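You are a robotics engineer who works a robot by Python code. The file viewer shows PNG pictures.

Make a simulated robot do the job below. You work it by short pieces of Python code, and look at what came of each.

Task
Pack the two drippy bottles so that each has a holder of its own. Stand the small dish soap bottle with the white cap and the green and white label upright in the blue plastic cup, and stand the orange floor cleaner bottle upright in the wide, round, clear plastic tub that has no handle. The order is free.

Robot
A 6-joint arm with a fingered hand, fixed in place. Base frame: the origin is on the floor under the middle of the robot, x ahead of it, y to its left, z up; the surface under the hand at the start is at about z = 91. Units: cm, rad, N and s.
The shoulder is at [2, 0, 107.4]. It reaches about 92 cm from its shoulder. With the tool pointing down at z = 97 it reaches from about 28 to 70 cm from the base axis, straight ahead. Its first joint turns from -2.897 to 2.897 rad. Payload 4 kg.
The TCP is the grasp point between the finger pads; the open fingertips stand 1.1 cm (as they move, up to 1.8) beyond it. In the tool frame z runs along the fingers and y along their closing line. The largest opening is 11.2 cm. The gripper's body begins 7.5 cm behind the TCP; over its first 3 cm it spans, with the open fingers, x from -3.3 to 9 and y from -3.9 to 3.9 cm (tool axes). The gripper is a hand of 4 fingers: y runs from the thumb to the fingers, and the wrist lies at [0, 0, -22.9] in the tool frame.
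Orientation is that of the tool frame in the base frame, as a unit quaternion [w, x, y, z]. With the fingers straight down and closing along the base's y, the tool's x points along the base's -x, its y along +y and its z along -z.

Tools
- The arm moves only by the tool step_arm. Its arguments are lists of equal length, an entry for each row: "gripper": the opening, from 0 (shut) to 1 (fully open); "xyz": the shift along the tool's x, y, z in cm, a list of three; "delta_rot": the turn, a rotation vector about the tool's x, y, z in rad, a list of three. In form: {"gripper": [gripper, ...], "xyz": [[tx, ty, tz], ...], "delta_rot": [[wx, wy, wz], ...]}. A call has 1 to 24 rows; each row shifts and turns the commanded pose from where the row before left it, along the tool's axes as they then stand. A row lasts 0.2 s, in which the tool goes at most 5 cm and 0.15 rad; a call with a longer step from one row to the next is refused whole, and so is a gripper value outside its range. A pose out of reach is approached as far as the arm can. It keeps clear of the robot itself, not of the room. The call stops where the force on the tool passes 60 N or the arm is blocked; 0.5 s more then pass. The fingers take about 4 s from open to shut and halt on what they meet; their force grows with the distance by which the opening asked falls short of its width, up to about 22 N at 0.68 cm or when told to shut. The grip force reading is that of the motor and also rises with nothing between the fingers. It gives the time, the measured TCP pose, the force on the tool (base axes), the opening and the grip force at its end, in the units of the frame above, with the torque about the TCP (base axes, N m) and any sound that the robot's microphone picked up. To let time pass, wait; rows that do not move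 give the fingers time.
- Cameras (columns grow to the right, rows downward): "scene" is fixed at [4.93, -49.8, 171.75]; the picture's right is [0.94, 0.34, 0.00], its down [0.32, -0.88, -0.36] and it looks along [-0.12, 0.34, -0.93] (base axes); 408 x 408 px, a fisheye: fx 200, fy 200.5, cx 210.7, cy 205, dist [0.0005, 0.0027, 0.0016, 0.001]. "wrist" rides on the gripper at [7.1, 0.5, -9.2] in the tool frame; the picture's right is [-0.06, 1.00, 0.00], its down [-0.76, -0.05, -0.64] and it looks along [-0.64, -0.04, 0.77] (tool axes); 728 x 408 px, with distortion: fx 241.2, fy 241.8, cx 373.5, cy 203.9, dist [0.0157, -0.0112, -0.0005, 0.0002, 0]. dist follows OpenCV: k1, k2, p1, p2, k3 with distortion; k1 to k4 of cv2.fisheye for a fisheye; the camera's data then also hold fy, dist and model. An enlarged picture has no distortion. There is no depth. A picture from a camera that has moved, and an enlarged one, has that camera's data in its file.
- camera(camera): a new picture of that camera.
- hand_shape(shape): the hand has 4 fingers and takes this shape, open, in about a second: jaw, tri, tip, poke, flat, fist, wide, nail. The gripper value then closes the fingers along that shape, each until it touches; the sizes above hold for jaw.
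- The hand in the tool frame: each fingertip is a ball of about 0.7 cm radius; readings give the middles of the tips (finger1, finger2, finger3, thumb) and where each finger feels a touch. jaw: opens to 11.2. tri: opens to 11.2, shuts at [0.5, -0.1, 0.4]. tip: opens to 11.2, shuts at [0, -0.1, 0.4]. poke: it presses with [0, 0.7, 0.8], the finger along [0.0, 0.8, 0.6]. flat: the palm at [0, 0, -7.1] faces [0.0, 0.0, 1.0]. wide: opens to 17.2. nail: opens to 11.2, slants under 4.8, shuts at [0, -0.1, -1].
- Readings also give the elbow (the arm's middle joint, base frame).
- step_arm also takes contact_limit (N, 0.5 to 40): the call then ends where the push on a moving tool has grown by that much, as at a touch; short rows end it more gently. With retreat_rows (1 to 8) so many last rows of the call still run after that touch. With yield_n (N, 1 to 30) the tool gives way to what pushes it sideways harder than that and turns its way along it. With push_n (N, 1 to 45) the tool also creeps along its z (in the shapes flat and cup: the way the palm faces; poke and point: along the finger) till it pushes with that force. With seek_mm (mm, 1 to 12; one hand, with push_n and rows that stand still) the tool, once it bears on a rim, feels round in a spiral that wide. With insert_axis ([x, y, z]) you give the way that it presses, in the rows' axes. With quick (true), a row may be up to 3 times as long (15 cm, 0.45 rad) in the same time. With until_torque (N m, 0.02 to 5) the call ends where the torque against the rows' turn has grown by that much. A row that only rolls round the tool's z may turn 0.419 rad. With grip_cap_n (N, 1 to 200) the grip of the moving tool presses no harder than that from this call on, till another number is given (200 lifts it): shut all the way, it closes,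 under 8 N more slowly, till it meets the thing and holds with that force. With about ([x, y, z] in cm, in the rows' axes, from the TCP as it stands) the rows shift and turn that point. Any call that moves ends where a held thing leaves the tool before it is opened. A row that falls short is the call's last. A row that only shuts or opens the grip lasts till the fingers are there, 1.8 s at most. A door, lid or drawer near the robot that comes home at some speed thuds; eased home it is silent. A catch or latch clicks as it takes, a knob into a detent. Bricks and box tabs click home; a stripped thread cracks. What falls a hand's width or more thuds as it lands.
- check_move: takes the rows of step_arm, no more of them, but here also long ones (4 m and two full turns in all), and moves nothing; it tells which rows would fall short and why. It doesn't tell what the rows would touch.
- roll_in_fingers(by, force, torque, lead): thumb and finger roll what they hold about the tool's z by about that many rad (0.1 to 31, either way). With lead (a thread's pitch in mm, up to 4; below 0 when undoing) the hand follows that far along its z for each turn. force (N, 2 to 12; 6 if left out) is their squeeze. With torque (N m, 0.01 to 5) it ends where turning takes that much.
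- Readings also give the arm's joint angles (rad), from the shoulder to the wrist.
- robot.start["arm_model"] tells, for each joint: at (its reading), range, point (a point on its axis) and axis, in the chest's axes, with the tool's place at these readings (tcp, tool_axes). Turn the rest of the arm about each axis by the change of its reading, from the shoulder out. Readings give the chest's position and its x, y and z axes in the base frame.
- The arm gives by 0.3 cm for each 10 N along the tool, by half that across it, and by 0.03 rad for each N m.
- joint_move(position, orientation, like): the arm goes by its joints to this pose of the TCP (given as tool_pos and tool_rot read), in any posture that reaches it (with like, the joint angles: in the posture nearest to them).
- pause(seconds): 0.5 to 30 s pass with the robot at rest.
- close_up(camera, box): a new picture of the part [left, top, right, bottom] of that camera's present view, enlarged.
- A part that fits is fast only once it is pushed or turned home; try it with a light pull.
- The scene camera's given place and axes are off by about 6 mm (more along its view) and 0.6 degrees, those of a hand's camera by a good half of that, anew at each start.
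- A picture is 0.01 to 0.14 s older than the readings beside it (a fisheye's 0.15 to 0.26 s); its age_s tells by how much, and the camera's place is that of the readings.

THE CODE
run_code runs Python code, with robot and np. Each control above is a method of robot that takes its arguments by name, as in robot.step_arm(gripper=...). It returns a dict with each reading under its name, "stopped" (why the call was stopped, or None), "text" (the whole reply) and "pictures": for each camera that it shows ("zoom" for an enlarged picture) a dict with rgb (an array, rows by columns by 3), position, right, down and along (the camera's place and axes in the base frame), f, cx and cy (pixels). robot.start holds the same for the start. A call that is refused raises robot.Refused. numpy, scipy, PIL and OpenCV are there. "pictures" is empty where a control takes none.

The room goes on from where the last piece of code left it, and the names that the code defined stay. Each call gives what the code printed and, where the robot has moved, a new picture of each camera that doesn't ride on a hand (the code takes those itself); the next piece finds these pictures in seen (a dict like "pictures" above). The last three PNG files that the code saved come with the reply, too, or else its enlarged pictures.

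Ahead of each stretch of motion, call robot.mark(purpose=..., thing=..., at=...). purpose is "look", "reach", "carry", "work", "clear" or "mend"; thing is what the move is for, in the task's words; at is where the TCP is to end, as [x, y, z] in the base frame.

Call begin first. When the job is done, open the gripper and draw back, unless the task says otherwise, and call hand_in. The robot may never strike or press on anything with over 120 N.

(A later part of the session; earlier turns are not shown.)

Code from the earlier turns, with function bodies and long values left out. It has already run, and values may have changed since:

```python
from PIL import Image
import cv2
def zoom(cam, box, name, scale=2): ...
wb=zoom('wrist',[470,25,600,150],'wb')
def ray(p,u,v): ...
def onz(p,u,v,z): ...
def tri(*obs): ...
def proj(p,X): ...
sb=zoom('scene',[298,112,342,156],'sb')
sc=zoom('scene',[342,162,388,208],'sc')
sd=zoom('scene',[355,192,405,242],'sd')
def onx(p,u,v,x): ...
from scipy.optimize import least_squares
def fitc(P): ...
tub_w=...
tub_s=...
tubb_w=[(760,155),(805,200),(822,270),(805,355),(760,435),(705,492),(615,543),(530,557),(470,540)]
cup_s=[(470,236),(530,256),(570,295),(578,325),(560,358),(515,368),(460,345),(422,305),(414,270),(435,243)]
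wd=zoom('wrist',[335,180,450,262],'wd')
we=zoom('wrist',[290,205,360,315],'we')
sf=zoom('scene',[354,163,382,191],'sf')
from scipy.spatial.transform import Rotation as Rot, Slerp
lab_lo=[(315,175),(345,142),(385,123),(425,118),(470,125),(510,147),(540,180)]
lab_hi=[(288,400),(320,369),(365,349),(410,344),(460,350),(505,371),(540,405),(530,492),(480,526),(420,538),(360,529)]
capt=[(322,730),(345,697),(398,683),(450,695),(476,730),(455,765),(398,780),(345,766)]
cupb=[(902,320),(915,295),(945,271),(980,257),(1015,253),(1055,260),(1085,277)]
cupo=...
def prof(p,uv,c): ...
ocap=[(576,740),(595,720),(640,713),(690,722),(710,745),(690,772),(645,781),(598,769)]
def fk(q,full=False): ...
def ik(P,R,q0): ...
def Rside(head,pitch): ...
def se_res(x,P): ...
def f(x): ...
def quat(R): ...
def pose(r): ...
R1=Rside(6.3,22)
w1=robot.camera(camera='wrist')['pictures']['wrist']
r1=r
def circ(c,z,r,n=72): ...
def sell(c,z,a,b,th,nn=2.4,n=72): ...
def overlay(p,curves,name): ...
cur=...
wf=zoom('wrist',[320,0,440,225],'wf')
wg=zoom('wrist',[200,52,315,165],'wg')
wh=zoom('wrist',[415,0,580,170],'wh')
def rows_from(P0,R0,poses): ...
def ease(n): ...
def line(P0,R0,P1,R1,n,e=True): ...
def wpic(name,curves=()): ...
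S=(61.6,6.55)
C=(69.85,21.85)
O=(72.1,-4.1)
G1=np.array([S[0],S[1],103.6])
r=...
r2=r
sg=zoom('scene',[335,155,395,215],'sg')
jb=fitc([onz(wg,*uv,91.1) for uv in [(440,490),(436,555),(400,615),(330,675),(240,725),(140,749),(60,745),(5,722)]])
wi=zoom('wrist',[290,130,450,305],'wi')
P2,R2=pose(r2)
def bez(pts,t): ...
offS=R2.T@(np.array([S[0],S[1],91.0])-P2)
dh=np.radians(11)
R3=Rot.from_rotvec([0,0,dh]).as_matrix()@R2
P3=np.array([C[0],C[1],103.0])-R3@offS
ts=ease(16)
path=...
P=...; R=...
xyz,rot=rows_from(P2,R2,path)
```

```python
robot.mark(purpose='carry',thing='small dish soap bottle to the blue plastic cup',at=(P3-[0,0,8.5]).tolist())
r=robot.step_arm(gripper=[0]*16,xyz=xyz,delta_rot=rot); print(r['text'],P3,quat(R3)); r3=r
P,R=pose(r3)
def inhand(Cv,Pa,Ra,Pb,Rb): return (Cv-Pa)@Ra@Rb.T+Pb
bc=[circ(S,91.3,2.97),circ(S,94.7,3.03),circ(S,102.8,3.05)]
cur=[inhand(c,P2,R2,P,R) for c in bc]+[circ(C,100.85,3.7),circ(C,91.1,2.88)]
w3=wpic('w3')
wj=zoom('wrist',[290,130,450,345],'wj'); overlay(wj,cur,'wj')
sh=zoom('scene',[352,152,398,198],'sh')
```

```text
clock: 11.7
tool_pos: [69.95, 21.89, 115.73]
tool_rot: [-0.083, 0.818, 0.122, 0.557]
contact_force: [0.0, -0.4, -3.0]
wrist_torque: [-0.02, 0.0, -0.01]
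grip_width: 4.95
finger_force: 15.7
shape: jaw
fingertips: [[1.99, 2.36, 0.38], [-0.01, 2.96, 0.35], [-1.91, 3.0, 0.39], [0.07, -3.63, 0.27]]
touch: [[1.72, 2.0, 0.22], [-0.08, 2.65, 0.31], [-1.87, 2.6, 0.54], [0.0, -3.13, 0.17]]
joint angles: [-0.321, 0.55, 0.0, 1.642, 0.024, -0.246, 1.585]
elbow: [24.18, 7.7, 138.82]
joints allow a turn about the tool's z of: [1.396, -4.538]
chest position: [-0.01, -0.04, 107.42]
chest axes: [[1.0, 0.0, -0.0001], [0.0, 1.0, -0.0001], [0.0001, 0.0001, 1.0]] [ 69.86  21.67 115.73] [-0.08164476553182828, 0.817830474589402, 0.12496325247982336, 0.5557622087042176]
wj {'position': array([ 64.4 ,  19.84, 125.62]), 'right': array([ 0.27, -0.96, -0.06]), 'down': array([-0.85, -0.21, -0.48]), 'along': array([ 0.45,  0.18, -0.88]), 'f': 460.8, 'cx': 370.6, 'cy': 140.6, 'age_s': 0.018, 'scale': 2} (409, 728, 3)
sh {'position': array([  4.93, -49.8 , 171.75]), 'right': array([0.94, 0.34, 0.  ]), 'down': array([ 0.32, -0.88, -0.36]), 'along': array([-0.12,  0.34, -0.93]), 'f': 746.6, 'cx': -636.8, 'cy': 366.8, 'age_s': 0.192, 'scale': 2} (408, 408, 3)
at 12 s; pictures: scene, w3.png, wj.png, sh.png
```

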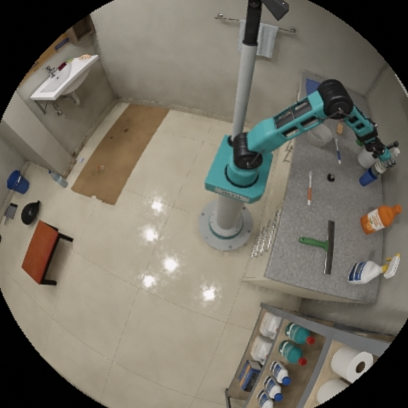

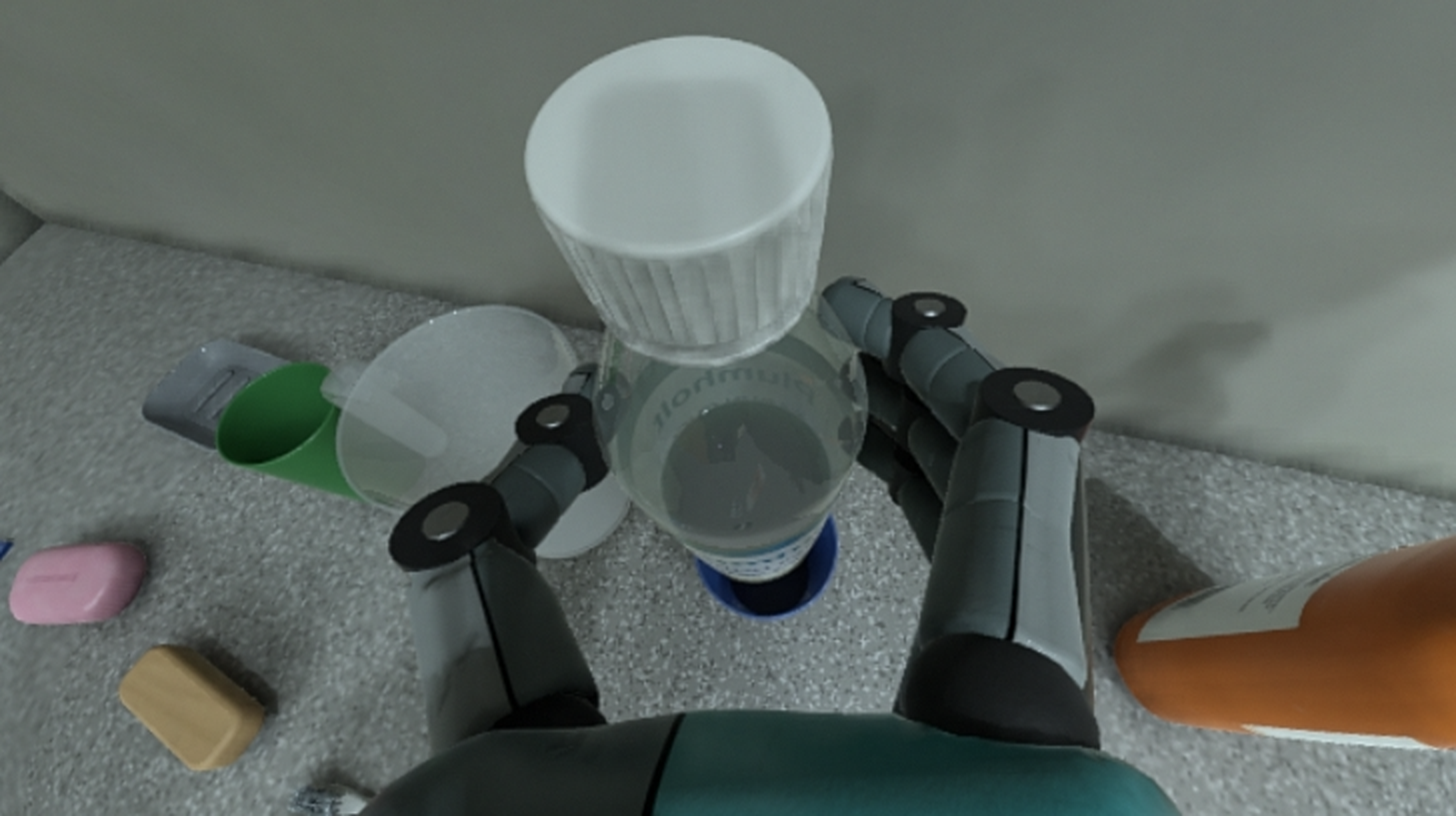

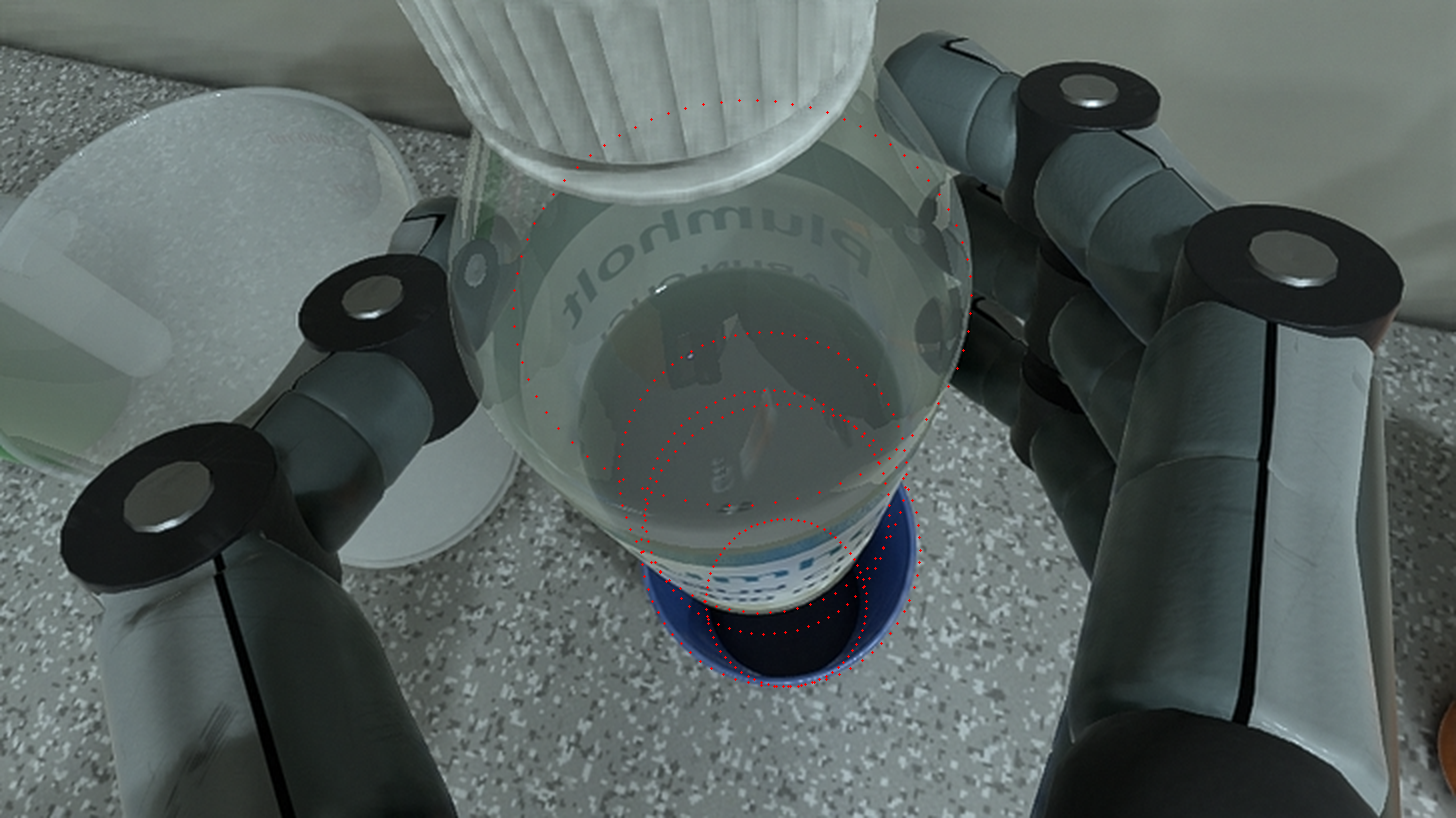

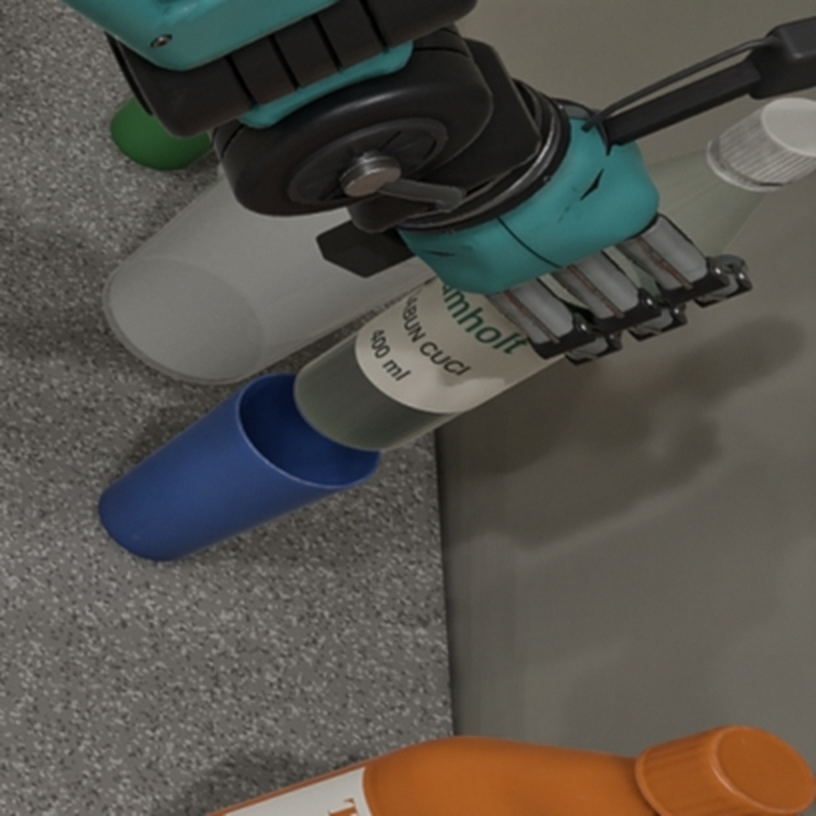

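```python
si=zoom('scene',[357,159,385,187],'si')
sj=zoom('scene',[374,140,402,168],'sj')
wk=zoom('wrist',[335,245,430,315],'wk')
```

```text
si {'position': array([  4.93, -49.8 , 171.75]), 'right': array([0.94, 0.34, 0.  ]), 'down': array([ 0.32, -0.88, -0.36]), 'along': array([-0.12,  0.34, -0.93]), 'f': 1297.0, 'cx': -1166.4, 'cy': 482.8, 'age_s': 0.192, 'scale': 2} (408, 408, 3)
sj {'position': array([  4.93, -49.8 , 171.75]), 'right': array([0.94, 0.34, 0.  ]), 'down': array([ 0.32, -0.88, -0.36]), 'along': array([-0.12,  0.34, -0.93]), 'f': 993.1, 'cx': -1070.2, 'cy': 575.2, 'age_s': 0.192, 'scale': 2} (408, 408, 3)
wk {'position': array([ 64.4 ,  19.84, 125.62]), 'right': array([ 0.27, -0.96, -0.06]), 'down': array([-0.85, -0.21, -0.48]), 'along': array([ 0.45,  0.18, -0.88]), 'f': 1415.1, 'cx': 311.2, 'cy': -240.4, 'age_s': 0.018, 'scale': 2} (409, 728, 3)
at 12 s; pictures: si.png, sj.png, wk.png
```

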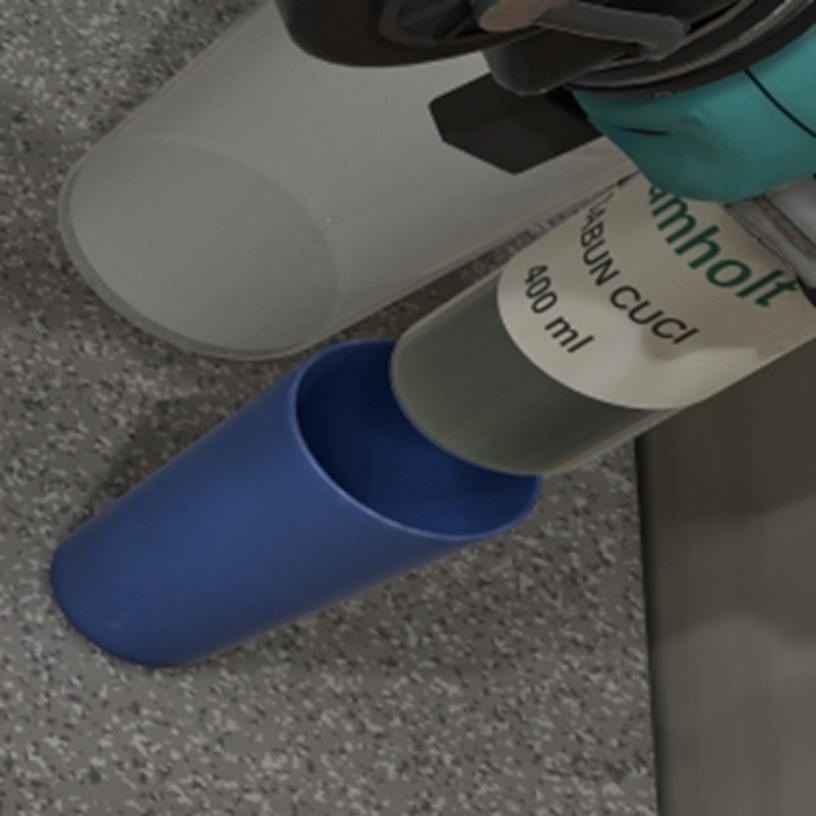

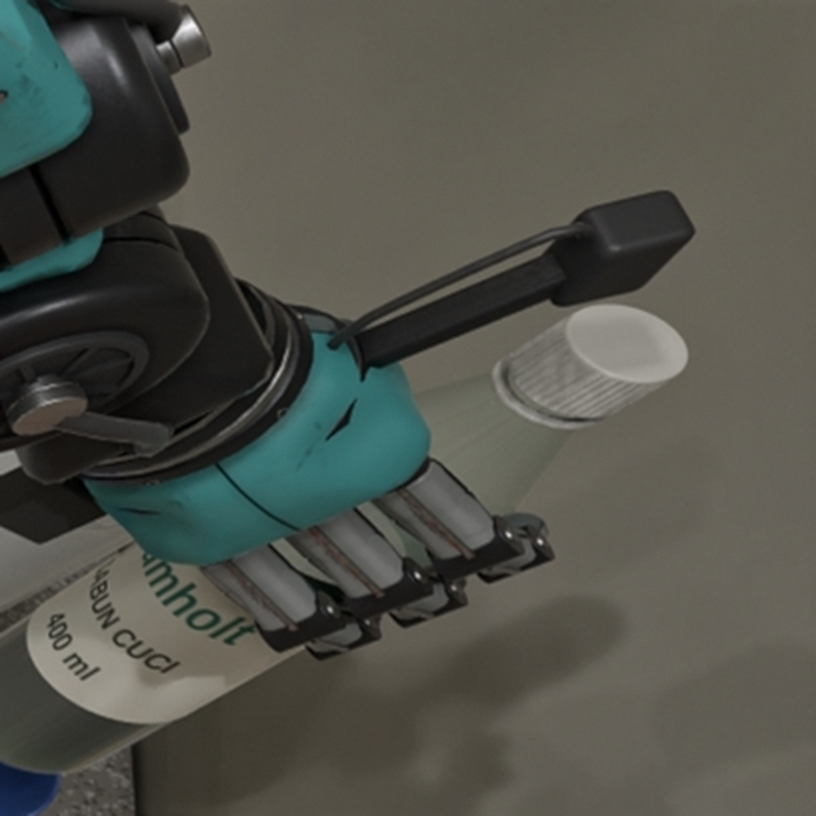

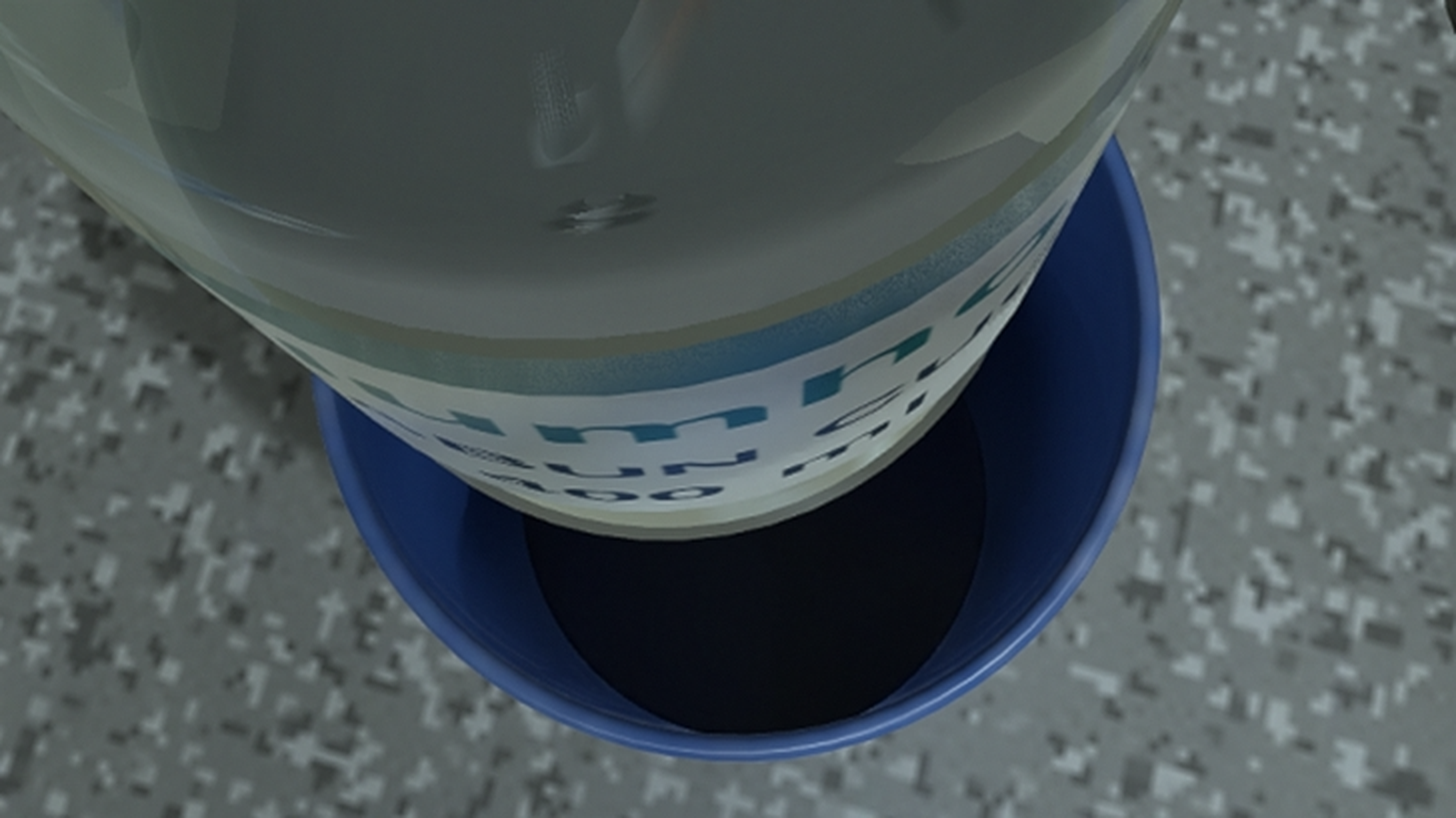

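```python
def camR(p): return np.stack([p['right'],p['down'],p['along']],1)
def rays(p,pts):
    return np.array(p['position'],float),np.array([ray(p,*uv)[1] for uv in pts]),camR(p)
OBS=[]
def add(p,view,obj,ring,pts): OBS.append((view,obj,ring)+rays(p,pts))
add(wd,0,'S0','base',[(323,105),(340,72),(370,50),(405,39),(440,37),(480,46),(515,65),(538,95)])
add(wd,0,'S0','lo',lab_lo); add(wd,0,'S0','hi',lab_hi); add(wd,0,'S0','cap',capt)
add(wd,0,'C','cb',cupb); add(wd,0,'C','cr',cupo)
add(wb,0,'T','tr',tub_w); add(sb,'s','T','tr',tub_s); add(wb,0,'T','tb',tubb_w)
add(sb,'s','T','tb',[(230,439),(270,435),(320,445),(365,470),(395,502),(408,535)])
add(we,0,'O','oc',ocap); add(sd,'s','O','oc',[(640,276),(680,288),(708,318),(711,342),(690,359),(650,349),(620,318),(618,290)])
add(sc,'s','C','cr',cup_s); add(sc,'s','S0','base',[(77,580),(77,602),(90,628),(115,648),(145,657)])
add(sc,'s','S0','lo',[(130,542),(127,570),(140,598),(170,622),(210,632)])
add(sf,'s','S0','cap',[(535,478),(580,490),(612,520),(623,552),(605,580),(570,586),(525,570),(496,540),(492,505),(510,484)])
add(sf,'s','S0','hi',[(158,610),(150,650),(170,710),(220,755),(280,777),(330,775),(370,748),(383,710),(360,650),(300,598),(240,581)])
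add(si,'s','C','cr',[(370,341),(325,350),(296,385),(300,440),(350,500),(410,533),(470,542),(520,522),(540,490)])
add(si,'s','C','cb',[(56,553),(51,580),(65,615),(100,648),(140,665),(175,666)])
add(wg,1,'C','cr',[(720,64),(810,78),(870,120),(886,170),(860,250),(790,316),(690,364),(580,382),(480,364),(420,320),(405,270),(430,200),(510,125),(610,80)])
add(wg,1,'C','cb',[(1043,630),(1030,680),(990,727),(935,757),(875,767),(825,760)])
add(wf,1,'S0','cap',[(575,50),(590,77),(630,96),(680,99),(735,87),(775,58),(787,30),(590,17)])
add(wf,1,'S0','hi',[(722,365),(780,373),(828,405),(600,420),(655,377),(590,510),(640,555),(710,567),(780,553),(830,515)])
add(wf,1,'S0','lo',[(650,712),(685,735),(730,743),(775,733),(808,708)])
add(wf,1,'S0','base',[(655,748),(685,777),(735,789),(780,777),(810,745)])
add(wk,3,'C','cr',[(313,385),(340,490),(400,595),(490,683),(610,743),(740,761),(870,743),(990,680),(1090,570),(1148,440),(1161,320),(1145,215),(1118,140)])
add(wk,3,'S3','base',[(470,487),(530,517),(600,536),(680,541),(760,528),(840,496),(910,445),(960,395)])
add(wk,3,'S3','lo',[(520,491),(590,508),(660,513),(740,502),(820,472),(890,432)])
add(w3,3,'S3','cap',[(690,36),(760,48),(815,88),(832,140),(812,192),(750,238),(670,256),(590,243),(538,203),(525,160),(550,100),(610,53)])
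add(si,'s','S3','base',[(393,350),(390,380),(405,415),(440,448),(490,470),(535,476)])
add(si,'s','S3','lo',[(501,268),(498,300),(515,342),(555,380),(610,404),(665,408)])
add(sj,'s','S3','cap',[(610,305),(650,313),(680,335),(688,357),(675,377),(645,383),(605,373),(575,352),(566,328),(582,310)])
PAR={'wm':([0]*6,[.2]*3+[.004]*3),'sc':([0]*6,[.5,.5,.8]+[.008]*3),
 'v0':([0]*6,[.04]*3+[.002]*3),'v1':([0]*6,[.04]*3+[.002]*3),'v3':([0]*6,[.04]*3+[.002]*3),
 'zt':([91],[.4]),'S0':(list(S),[5,5]),'C':(list(C),[5,5]),'T':([36.8,38.3],[5,5]),'O':(list(O),[5,5]),
 'S3':([70.8,22.2,103,0,0],[5,5,5,1,1]),
 'base':([.4,2.97],[.1,1]),'lo':([3.7,3.03],[2,1]),'hi':([11.8,3.05],[2,1]),'cap':([20,1.52],[2,1]),
 'cb':([.1,2.88],[.05,1]),'cr':([9.9,3.7],[2,1]),'tr':([7.6,7.3],[2,1]),'tb':([.3,5.6],[.15,1]),'oc':([25,1.95],[2,1])}
def solve():
    keys=list(PAR); x0=np.concatenate([PAR[k][0] for k in keys]).astype(float); sg_=np.concatenate([PAR[k][1] for k in keys])
    def un(x):
        d={};i=0
        for k in keys: n=len(PAR[k][0]); d[k]=x[i:i+n]; i+=n
        return d
    def res(x,rep=False):
        d=un(x); out=[]
        for view,obj,ring,o,D,Rc in OBS:
            e=d['sc'] if view=='s' else d['wm']+d['v%d'%view]
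            o2=o+Rc@e[:3]; D2=Rot.from_rotvec(Rc@e[3:]).apply(D)
            ob=d[obj]
            if len(ob)==2: b=np.r_[ob,d['zt']]; ax=np.array([0,0,1.])
            else: b=ob[:3]; ax=np.r_[ob[3:5],1]; ax=ax/np.linalg.norm(ax)
            h,rad=d[ring]; c=b+h*ax; t=((c-o2)@ax)/(D2@ax); X=o2+D2*t[:,None]
            rv=X-c; rr=np.linalg.norm(rv,axis=1); u=rv/rr[:,None]; tg=np.cross(ax,u); n=np.cross(tg,D2); n/=np.linalg.norm(n,axis=1)[:,None]
            e_=(rr-rad)*np.abs((u*n).sum(1)); out.append(e_/(0.02+0.0005*t))
            if rep: print(view,obj,ring,round(float(np.sqrt((e_**2).mean())),3),end='; ')
        return np.r_[np.concatenate(out),(x-x0)/sg_]
    s=least_squares(res,x0,x_scale=sg_); res(s.x,True); sd_=un(np.sqrt(np.diag(np.linalg.inv(s.jac.T@s.jac)))); d=un(s.x); print()
    with np.printoptions(precision=3):
        for k in keys: print(k,d[k],sd_[k])
    return d
sol=solve()
```

```text
0 S0 base 0.074; 0 S0 lo 0.165; 0 S0 hi 0.03; 0 S0 cap 0.053; 0 C cb 0.073; 0 C cr 0.079; 0 T tr 0.062; s T tr 0.132; 0 T tb 0.033; s T tb 0.057; 0 O oc 0.051; s O oc 0.065; s C cr 0.153; s S0 base 0.195; s S0 lo 0.201; s S0 cap 0.095; s S0 hi 0.075; s C cr 0.121; s C cb 0.102; 1 C cr 0.047; 1 C cb 0.044; 1 S0 cap 0.045; 1 S0 hi 0.029; 1 S0 lo 0.117; 1 S0 base 0.092; 3 C cr 0.099; 3 S3 base 0.033; 3 S3 lo 0.082; 3 S3 cap 0.103; s S3 base 0.528; s S3 lo 0.241; s S3 cap 0.15; 
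wm [ 0.217  0.096 -0.263 -0.004 -0.007 -0.   ] [0.056 0.052 0.173 0.001 0.001 0.002]
sc [-0.835  0.244  0.729  0.004  0.002 -0.003] [0.22  0.218 0.201 0.001 0.002 0.002]
v0 [-0.003  0.004 -0.143  0.003  0.003  0.   ] [0.04  0.04  0.038 0.002 0.002 0.001]
v1 [-0.15  -0.3   -0.352  0.006 -0.002 -0.002] [0.037 0.035 0.035 0.002 0.001 0.002]
v3 [ 0.161  0.3    0.485 -0.01  -0.003  0.002] [0.037 0.036 0.035 0.002 0.002 0.002]
zt [91.8] [0.17]
S0 [61.295  6.619] [0.115 0.054]
C [69.153 21.657] [0.119 0.066]
T [36.632 38.243] [0.12  0.103]
O [71.842 -3.986] [0.141 0.075]
S3 [ 69.389  21.955 105.419  -0.154  -0.108] [0.117 0.068 0.168 0.002 0.003]
base [-0.15   2.822] [0.065 0.02 ]
lo [2.925 2.618] [0.071 0.02 ]
hi [11.788  3.057] [0.069 0.012]
cap [19.934  1.551] [0.073 0.011]
cb [0.272 2.675] [0.046 0.033]
cr [10.183  3.602] [0.061 0.011]
tr [7.005 7.349] [0.115 0.025]
tb [0.115 5.527] [0.121 0.033]
oc [24.783  1.908] [0.082 0.021]
at 12 s; pictures: none, as the robot has not moved
```

```python
ALL=list(OBS)
OBS=[o for o in ALL if o[1]!='S3']; sol=solve()
OBS=[o for o in ALL if o[1]!='S3' or o[0]==3]; solw=solve()
OBS=[o for o in ALL if o[1]!='S3' or o[0]=='s']; sols=solve()
w3b=wpic('w3b')
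print(w3b['position'],w3['position'])
```

```text
0 S0 base 0.027; 0 S0 lo 0.018; 0 S0 hi 0.022; 0 S0 cap 0.018; 0 C cb 0.019; 0 C cr 0.032; 0 T tr 0.057; s T tr 0.05; 0 T tb 0.02; s T tb 0.045; 0 O oc 0.047; s O oc 0.048; s C cr 0.053; s S0 base 0.038; s S0 lo 0.036; s S0 cap 0.028; s S0 hi 0.033; s C cr 0.047; s C cb 0.032; 1 C cr 0.029; 1 C cb 0.017; 1 S0 cap 0.022; 1 S0 hi 0.023; 1 S0 lo 0.012; 1 S0 base 0.021; 3 C cr 0.007; 
wm [ 0.07  -0.208 -0.097 -0.003 -0.002  0.002] [0.056 0.055 0.174 0.002 0.001 0.002]
sc [-0.071  0.2    0.384  0.003 -0.008  0.002] [0.222 0.222 0.206 0.002 0.002 0.002]
v0 [ 0.002 -0.004  0.001  0.001  0.    -0.002] [0.04  0.04  0.038 0.002 0.002 0.002]
v1 [-0.006 -0.004  0.001 -0.001 -0.001  0.002] [0.037 0.037 0.036 0.002 0.001 0.002]
v3 [ 0.007  0.    -0.006 -0.     0.    -0.   ] [0.038 0.038 0.038 0.002 0.002 0.002]
zt [90.878] [0.174]
S0 [61.508  6.524] [0.117 0.054]
C [69.91  21.888] [0.123 0.068]
T [36.768 38.397] [0.121 0.105]
O [72.192 -4.168] [0.144 0.078]
S3 [ 70.8  22.2 103.   -0.   -0. ] [5. 5. 5. 1. 1.]
base [0.426 2.914] [0.073 0.028]
lo [3.961 3.012] [0.097 0.037]
hi [12.1    3.061] [0.074 0.012]
cap [20.241  1.536] [0.077 0.012]
cb [0.104 2.836] [0.047 0.038]
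cr [10.07   3.694] [0.065 0.012]
tr [7.178 7.408] [0.121 0.025]
tb [0.188 5.587] [0.126 0.033]
oc [25.121  1.91 ] [0.087 0.021]
0 S0 base 0.048; 0 S0 lo 0.104; 0 S0 hi 0.022; 0 S0 cap 0.02; 0 C cb 0.013; 0 C cr 0.033; 0 T tr 0.058; s T tr 0.053; 0 T tb 0.021; s T tb 0.043; 0 O oc 0.047; s O oc 0.047; s C cr 0.052; s S0 base 0.071; s S0 lo 0.089; s S0 cap 0.029; s S0 hi 0.035; s C cr 0.047; s C cb 0.036; 1 C cr 0.029; 1 C cb 0.02; 1 S0 cap 0.021; 1 S0 hi 0.023; 1 S0 lo 0.086; 1 S0 base 0.071; 3 C cr 0.007; 3 S3 base 0.046; 3 S3 lo 0.038; 3 S3 cap 0.008; 
wm [ 0.082 -0.208 -0.085 -0.003 -0.002  0.002] [0.056 0.055 0.174 0.002 0.001 0.002]
sc [-0.077  0.263  0.391  0.003 -0.008  0.003] [0.223 0.222 0.206 0.002 0.002 0.002]
v0 [ 0.003 -0.005 -0.     0.001  0.    -0.001] [0.04  0.04  0.038 0.002 0.002 0.002]
v1 [-0.008 -0.009  0.005 -0.001 -0.001  0.002] [0.037 0.037 0.036 0.002 0.001 0.002]
v3 [ 0.008  0.005 -0.008 -0.     0.001 -0.   ] [0.038 0.038 0.038 0.002 0.002 0.002]
zt [90.969] [0.173]
S0 [61.527  6.522] [0.117 0.054]
C [69.897 21.873] [0.122 0.068]
T [36.767 38.375] [0.121 0.105]
O [72.208 -4.181] [0.144 0.078]
S3 [ 70.135  22.389 106.511  -0.213  -0.1  ] [0.12  0.073 0.172 0.008 0.016]
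base [0.582 3.052] [0.071 0.025]
lo [3.355 2.764] [0.076 0.024]
hi [11.987  3.063] [0.073 0.012]
cap [20.134  1.54 ] [0.076 0.012]
cb [0.072 2.863] [0.047 0.039]
cr [9.986 3.691] [0.065 0.012]
tr [7.119 7.402] [0.12  0.025]
tb [0.144 5.579] [0.126 0.033]
oc [25.009  1.911] [0.087 0.021]
0 S0 base 0.026; 0 S0 lo 0.015; 0 S0 hi 0.022; 0 S0 cap 0.018; 0 C cb 0.02; 0 C cr 0.032; 0 T tr 0.057; s T tr 0.049; 0 T tb 0.02; s T tb 0.045; 0 O oc 0.047; s O oc 0.049; s C cr 0.053; s S0 base 0.042; s S0 lo 0.053; s S0 cap 0.028; s S0 hi 0.033; s C cr 0.047; s C cb 0.033; 1 C cr 0.029; 1 C cb 0.017; 1 S0 cap 0.022; 1 S0 hi 0.023; 1 S0 lo 0.012; 1 S0 base 0.023; 3 C cr 0.007; s S3 base 0.035; s S3 lo 0.05; s S3 cap 0.021; 
wm [ 0.069 -0.206 -0.098 -0.003 -0.002  0.002] [0.056 0.055 0.174 0.002 0.001 0.002]
sc [-0.064  0.191  0.382  0.003 -0.008  0.003] [0.222 0.222 0.206 0.002 0.002 0.002]
v0 [ 0.002 -0.004  0.001  0.001  0.    -0.002] [0.04  0.04  0.038 0.002 0.002 0.002]
v1 [-0.006 -0.004  0.    -0.001 -0.001  0.002] [0.037 0.037 0.036 0.002 0.001 0.002]
v3 [ 0.006  0.    -0.005 -0.     0.    -0.   ] [0.038 0.038 0.038 0.002 0.002 0.002]
zt [90.867] [0.174]
S0 [61.503  6.523] [0.117 0.054]
C [69.908 21.889] [0.123 0.068]
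T [36.767 38.4  ] [0.121 0.105]
O [72.187 -4.166] [0.144 0.078]
S3 [ 70.438  22.413 102.557  -0.068  -0.02 ] [0.435 0.464 0.521 0.011 0.013]
base [0.408 2.905] [0.072 0.027]
lo [4.045 3.04 ] [0.09  0.035]
hi [12.113  3.061] [0.073 0.012]
cap [20.254  1.537] [0.076 0.011]
cb [0.107 2.833] [0.047 0.038]
cr [10.08   3.694] [0.065 0.012]
tr [7.185 7.409] [0.12  0.025]
tb [0.193 5.588] [0.126 0.033]
oc [25.134  1.91 ] [0.087 0.021]
[ 64.4   19.84 125.62] [ 64.4   19.84 125.62]
at 12 s; pictures: w3b.png
```

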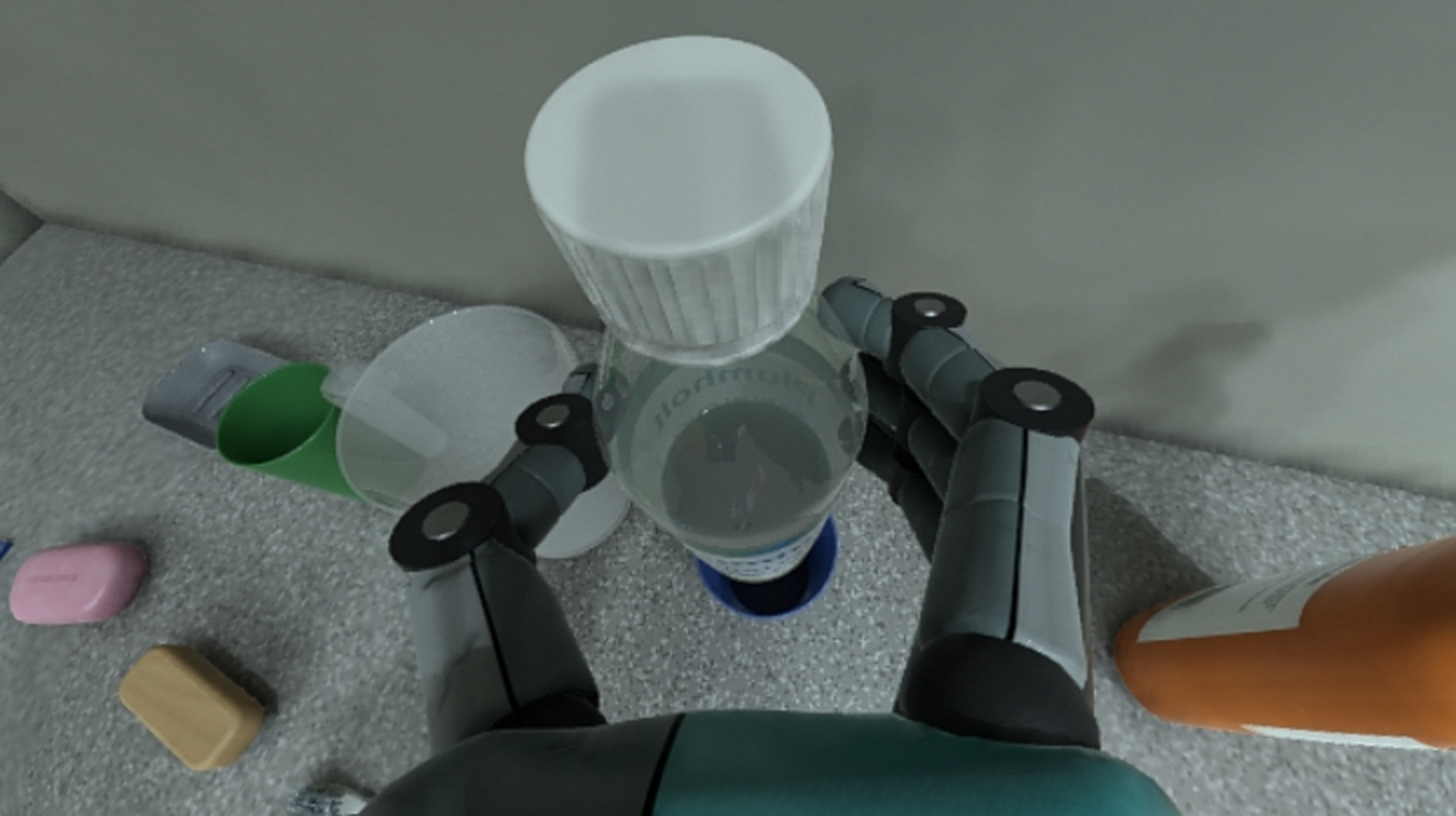

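```python
PAR['S3']=([70.7,22.4,102.8,-0.07,-0.02],[5,5,5,1,1])
OBS=[o for o in ALL if not(o[1]=='S3' and o[0]==3 and o[2]=='base')]; sol=solve()
```

```text
0 S0 base 0.027; 0 S0 lo 0.015; 0 S0 hi 0.022; 0 S0 cap 0.022; 0 C cb 0.021; 0 C cr 0.033; 0 T tr 0.057; s T tr 0.048; 0 T tb 0.021; s T tb 0.045; 0 O oc 0.047; s O oc 0.048; s C cr 0.051; s S0 base 0.054; s S0 lo 0.038; s S0 cap 0.033; s S0 hi 0.035; s C cr 0.043; s C cb 0.034; 1 C cr 0.029; 1 C cb 0.018; 1 S0 cap 0.021; 1 S0 hi 0.023; 1 S0 lo 0.013; 1 S0 base 0.027; 3 C cr 0.01; 3 S3 lo 0.015; 3 S3 cap 0.013; s S3 base 0.081; s S3 lo 0.042; s S3 cap 0.025; 
wm [ 0.079 -0.206 -0.116 -0.003 -0.003  0.001] [0.055 0.052 0.173 0.001 0.001 0.002]
sc [-0.077  0.234  0.453  0.003 -0.007  0.001] [0.217 0.217 0.202 0.001 0.002 0.002]
v0 [ 0.001 -0.004 -0.005  0.001  0.001 -0.002] [0.04  0.04  0.038 0.002 0.002 0.001]
v1 [-0.015 -0.011 -0.018 -0.001 -0.001  0.002] [0.037 0.036 0.035 0.002 0.001 0.002]
v3 [ 0.016  0.008  0.018 -0.001  0.     0.   ] [0.037 0.036 0.035 0.002 0.002 0.002]
zt [90.917] [0.171]
S0 [61.481  6.531] [0.116 0.053]
C [69.844 21.874] [0.121 0.067]
T [36.753 38.399] [0.12  0.105]
O [72.141 -4.144] [0.141 0.075]
S3 [ 70.425  22.494 102.68   -0.077  -0.03 ] [0.122 0.076 0.169 0.003 0.003]
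base [0.371 2.896] [0.069 0.027]
lo [3.981 3.01 ] [0.081 0.031]
hi [12.104  3.06 ] [0.071 0.012]
cap [20.247  1.543] [0.075 0.011]
cb [0.122 2.817] [0.046 0.037]
cr [10.097  3.688] [0.064 0.011]
tr [7.137 7.409] [0.116 0.025]
tb [0.15  5.586] [0.122 0.033]
oc [25.133  1.909] [0.085 0.021]
at 12 s; pictures: none, as the robot has not moved
```

```python
def level_target(r,base,ax,goal):
    P,R=pose(r); ax=np.array(ax,float); ax/=np.linalg.norm(ax)
    v=np.cross(ax,[0,0,1.]); Q=Rot.from_rotvec(v/np.linalg.norm(v)*np.arcsin(np.linalg.norm(v))).as_matrix()
    return np.array(goal)+Q@(P-base),Q@R
C=tuple(sol['C'])
P4,R4=level_target(r3,sol['S3'][:3],np.r_[sol['S3'][3:],1],[C[0],C[1],101.4])
P,R=pose(r3); print(P4,quat(R4))
xyz,rot=rows_from(P,R,line(P,R,P4,R4,3))
r=robot.step_arm(gripper=[0]*3,xyz=xyz,delta_rot=rot,contact_limit=4); print(r['text']); r4=r
w4=wpic('w4')
wl=zoom('wrist',[335,245,430,315],'wl')
sk=zoom('scene',[357,159,385,187],'sk')
```

```text
[ 70.37  21.66 114.46] [-0.0754607337392111, 0.8394415092679066, 0.12688318876585028, 0.5230146141267646]
clock: 12.8
tool_pos: [70.48, 21.5, 114.38]
tool_rot: [-0.077, 0.839, 0.13, 0.522]
contact_force: [0.1, 0.0, -2.4]
wrist_torque: [-0.03, 0.0, 0.0]
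grip_width: 4.95
finger_force: 16.3
shape: jaw
fingertips: [[1.99, 2.36, 0.38], [-0.01, 2.96, 0.35], [-1.91, 3.0, 0.39], [0.07, -3.63, 0.27]]
touch: [[1.67, 1.97, 0.32], [-0.06, 2.62, 0.31], [-1.93, 2.57, 0.55], [-0.01, -3.12, 0.16]]
joint angles: [-0.305, 0.567, 0.0, 1.592, 0.003, -0.131, 1.566]
elbow: [24.97, 7.27, 138.32]
joints allow a turn about the tool's z of: [1.396, -4.538]
chest position: [-0.01, -0.05, 107.42]
chest axes: [[1.0, 0.0, -0.0001], [0.0, 1.0, 0.0], [0.0001, 0.0, 1.0]]
wl {'position': array([ 65.56,  19.56, 124.82]), 'right': array([ 0.27, -0.96, -0.05]), 'down': array([-0.89, -0.23, -0.4 ]), 'along': array([ 0.37,  0.16, -0.91]), 'f': 1415.1, 'cx': 311.2, 'cy': -240.4, 'age_s': 0.036, 'scale': 2} (409, 728, 3)
sk {'position': array([  4.93, -49.8 , 171.75]), 'right': array([0.94, 0.34, 0.  ]), 'down': array([ 0.32, -0.88, -0.36]), 'along': array([-0.12,  0.34, -0.93]), 'f': 1297.0, 'cx': -1166.4, 'cy': 482.8, 'age_s': 0.177, 'scale': 2} (408, 408, 3)
at 13 s; pictures: scene, w4.png, wl.png, sk.png
```

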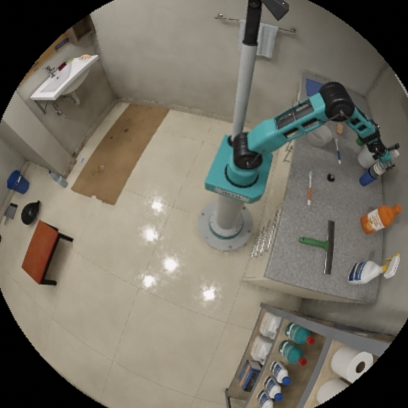

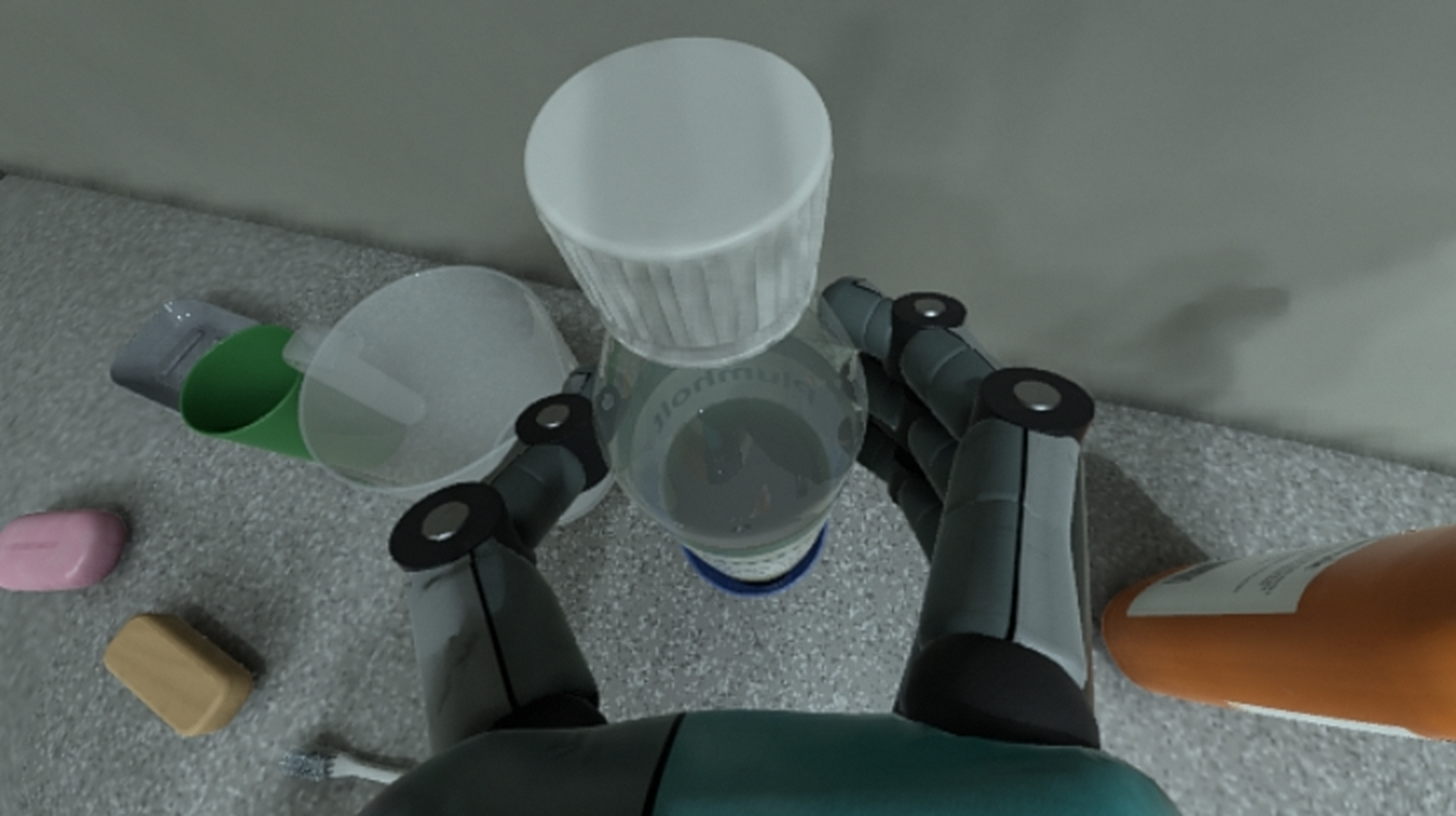

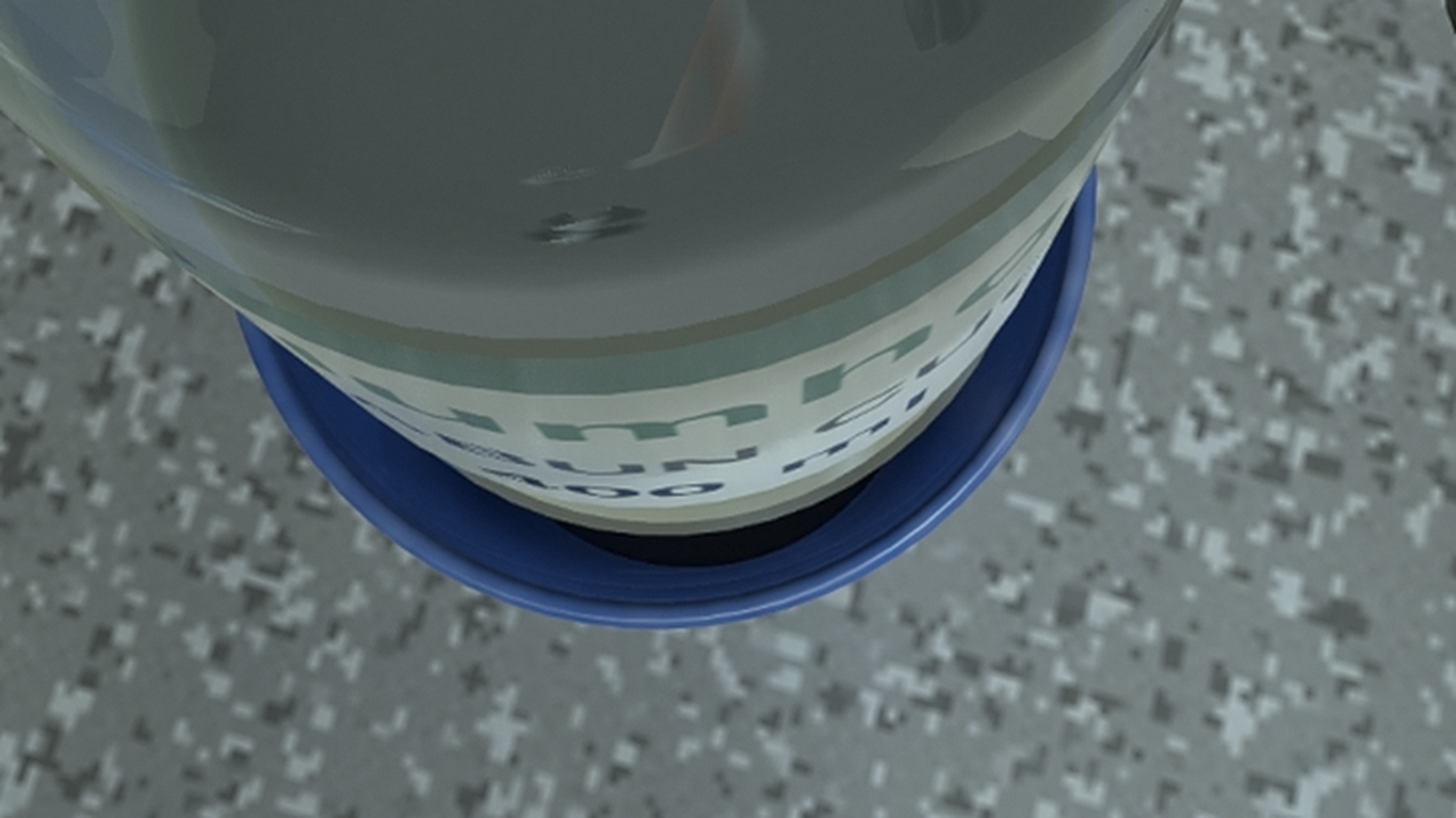

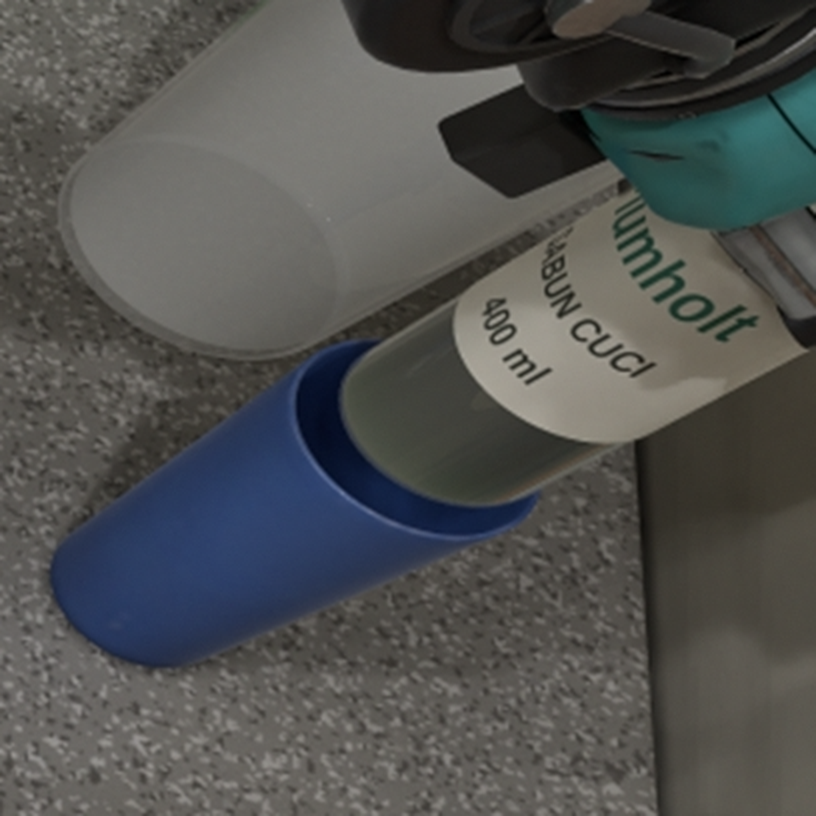

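```python
P,R=pose(r4)
xyz,rot=rows_from(P,R,line(P,R,P+[-0.1,0.05,-10],R,20,e=False))
r=robot.step_arm(gripper=[0]*20,xyz=xyz,delta_rot=rot,contact_limit=3); print(r['text']); r5=r
w5=wpic('w5')
sl_=zoom('scene',[354,152,394,192],'sl')
```

```text
clock: 15.8
tool_pos: [70.36, 21.42, 109.14]
tool_rot: [-0.076, 0.839, 0.129, 0.523]
contact_force: [0.4, 1.0, -0.4]
wrist_torque: [0.02, -0.02, 0.0]
grip_width: 4.91
finger_force: 15.8
shape: jaw
fingertips: [[1.99, 2.36, 0.38], [-0.01, 2.96, 0.35], [-1.91, 3.0, 0.39], [0.07, -3.63, 0.27]]
touch: [[1.72, 2.04, 0.29], [-0.13, 2.55, 0.29], [-1.91, 2.58, 0.46], [-0.03, -3.06, 0.27]]
joint angles: [-0.309, 0.635, 0.0, 1.66, 0.007, -0.267, 1.569]
elbow: [26.72, 7.87, 136.75]
joints allow a turn about the tool's z of: [1.396, -4.538]
chest position: [-0.02, -0.05, 107.42]
chest axes: [[1.0, 0.0, 0.0], [0.0, 1.0, 0.0], [0.0, 0.0, 1.0]]
stopped in row 12: the force on the tool changed by as much as was asked; the commanded pose now lies on the row's line, as far along as the tool got
sl {'position': array([  4.93, -49.8 , 171.75]), 'right': array([0.94, 0.34, 0.  ]), 'down': array([ 0.32, -0.88, -0.36]), 'along': array([-0.12,  0.34, -0.93]), 'f': 865.3, 'cx': -753.6, 'cy': 405.3, 'age_s': 0.191, 'scale': 2} (408, 408, 3)
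at 16 s; pictures: scene, w5.png, sl.png
```

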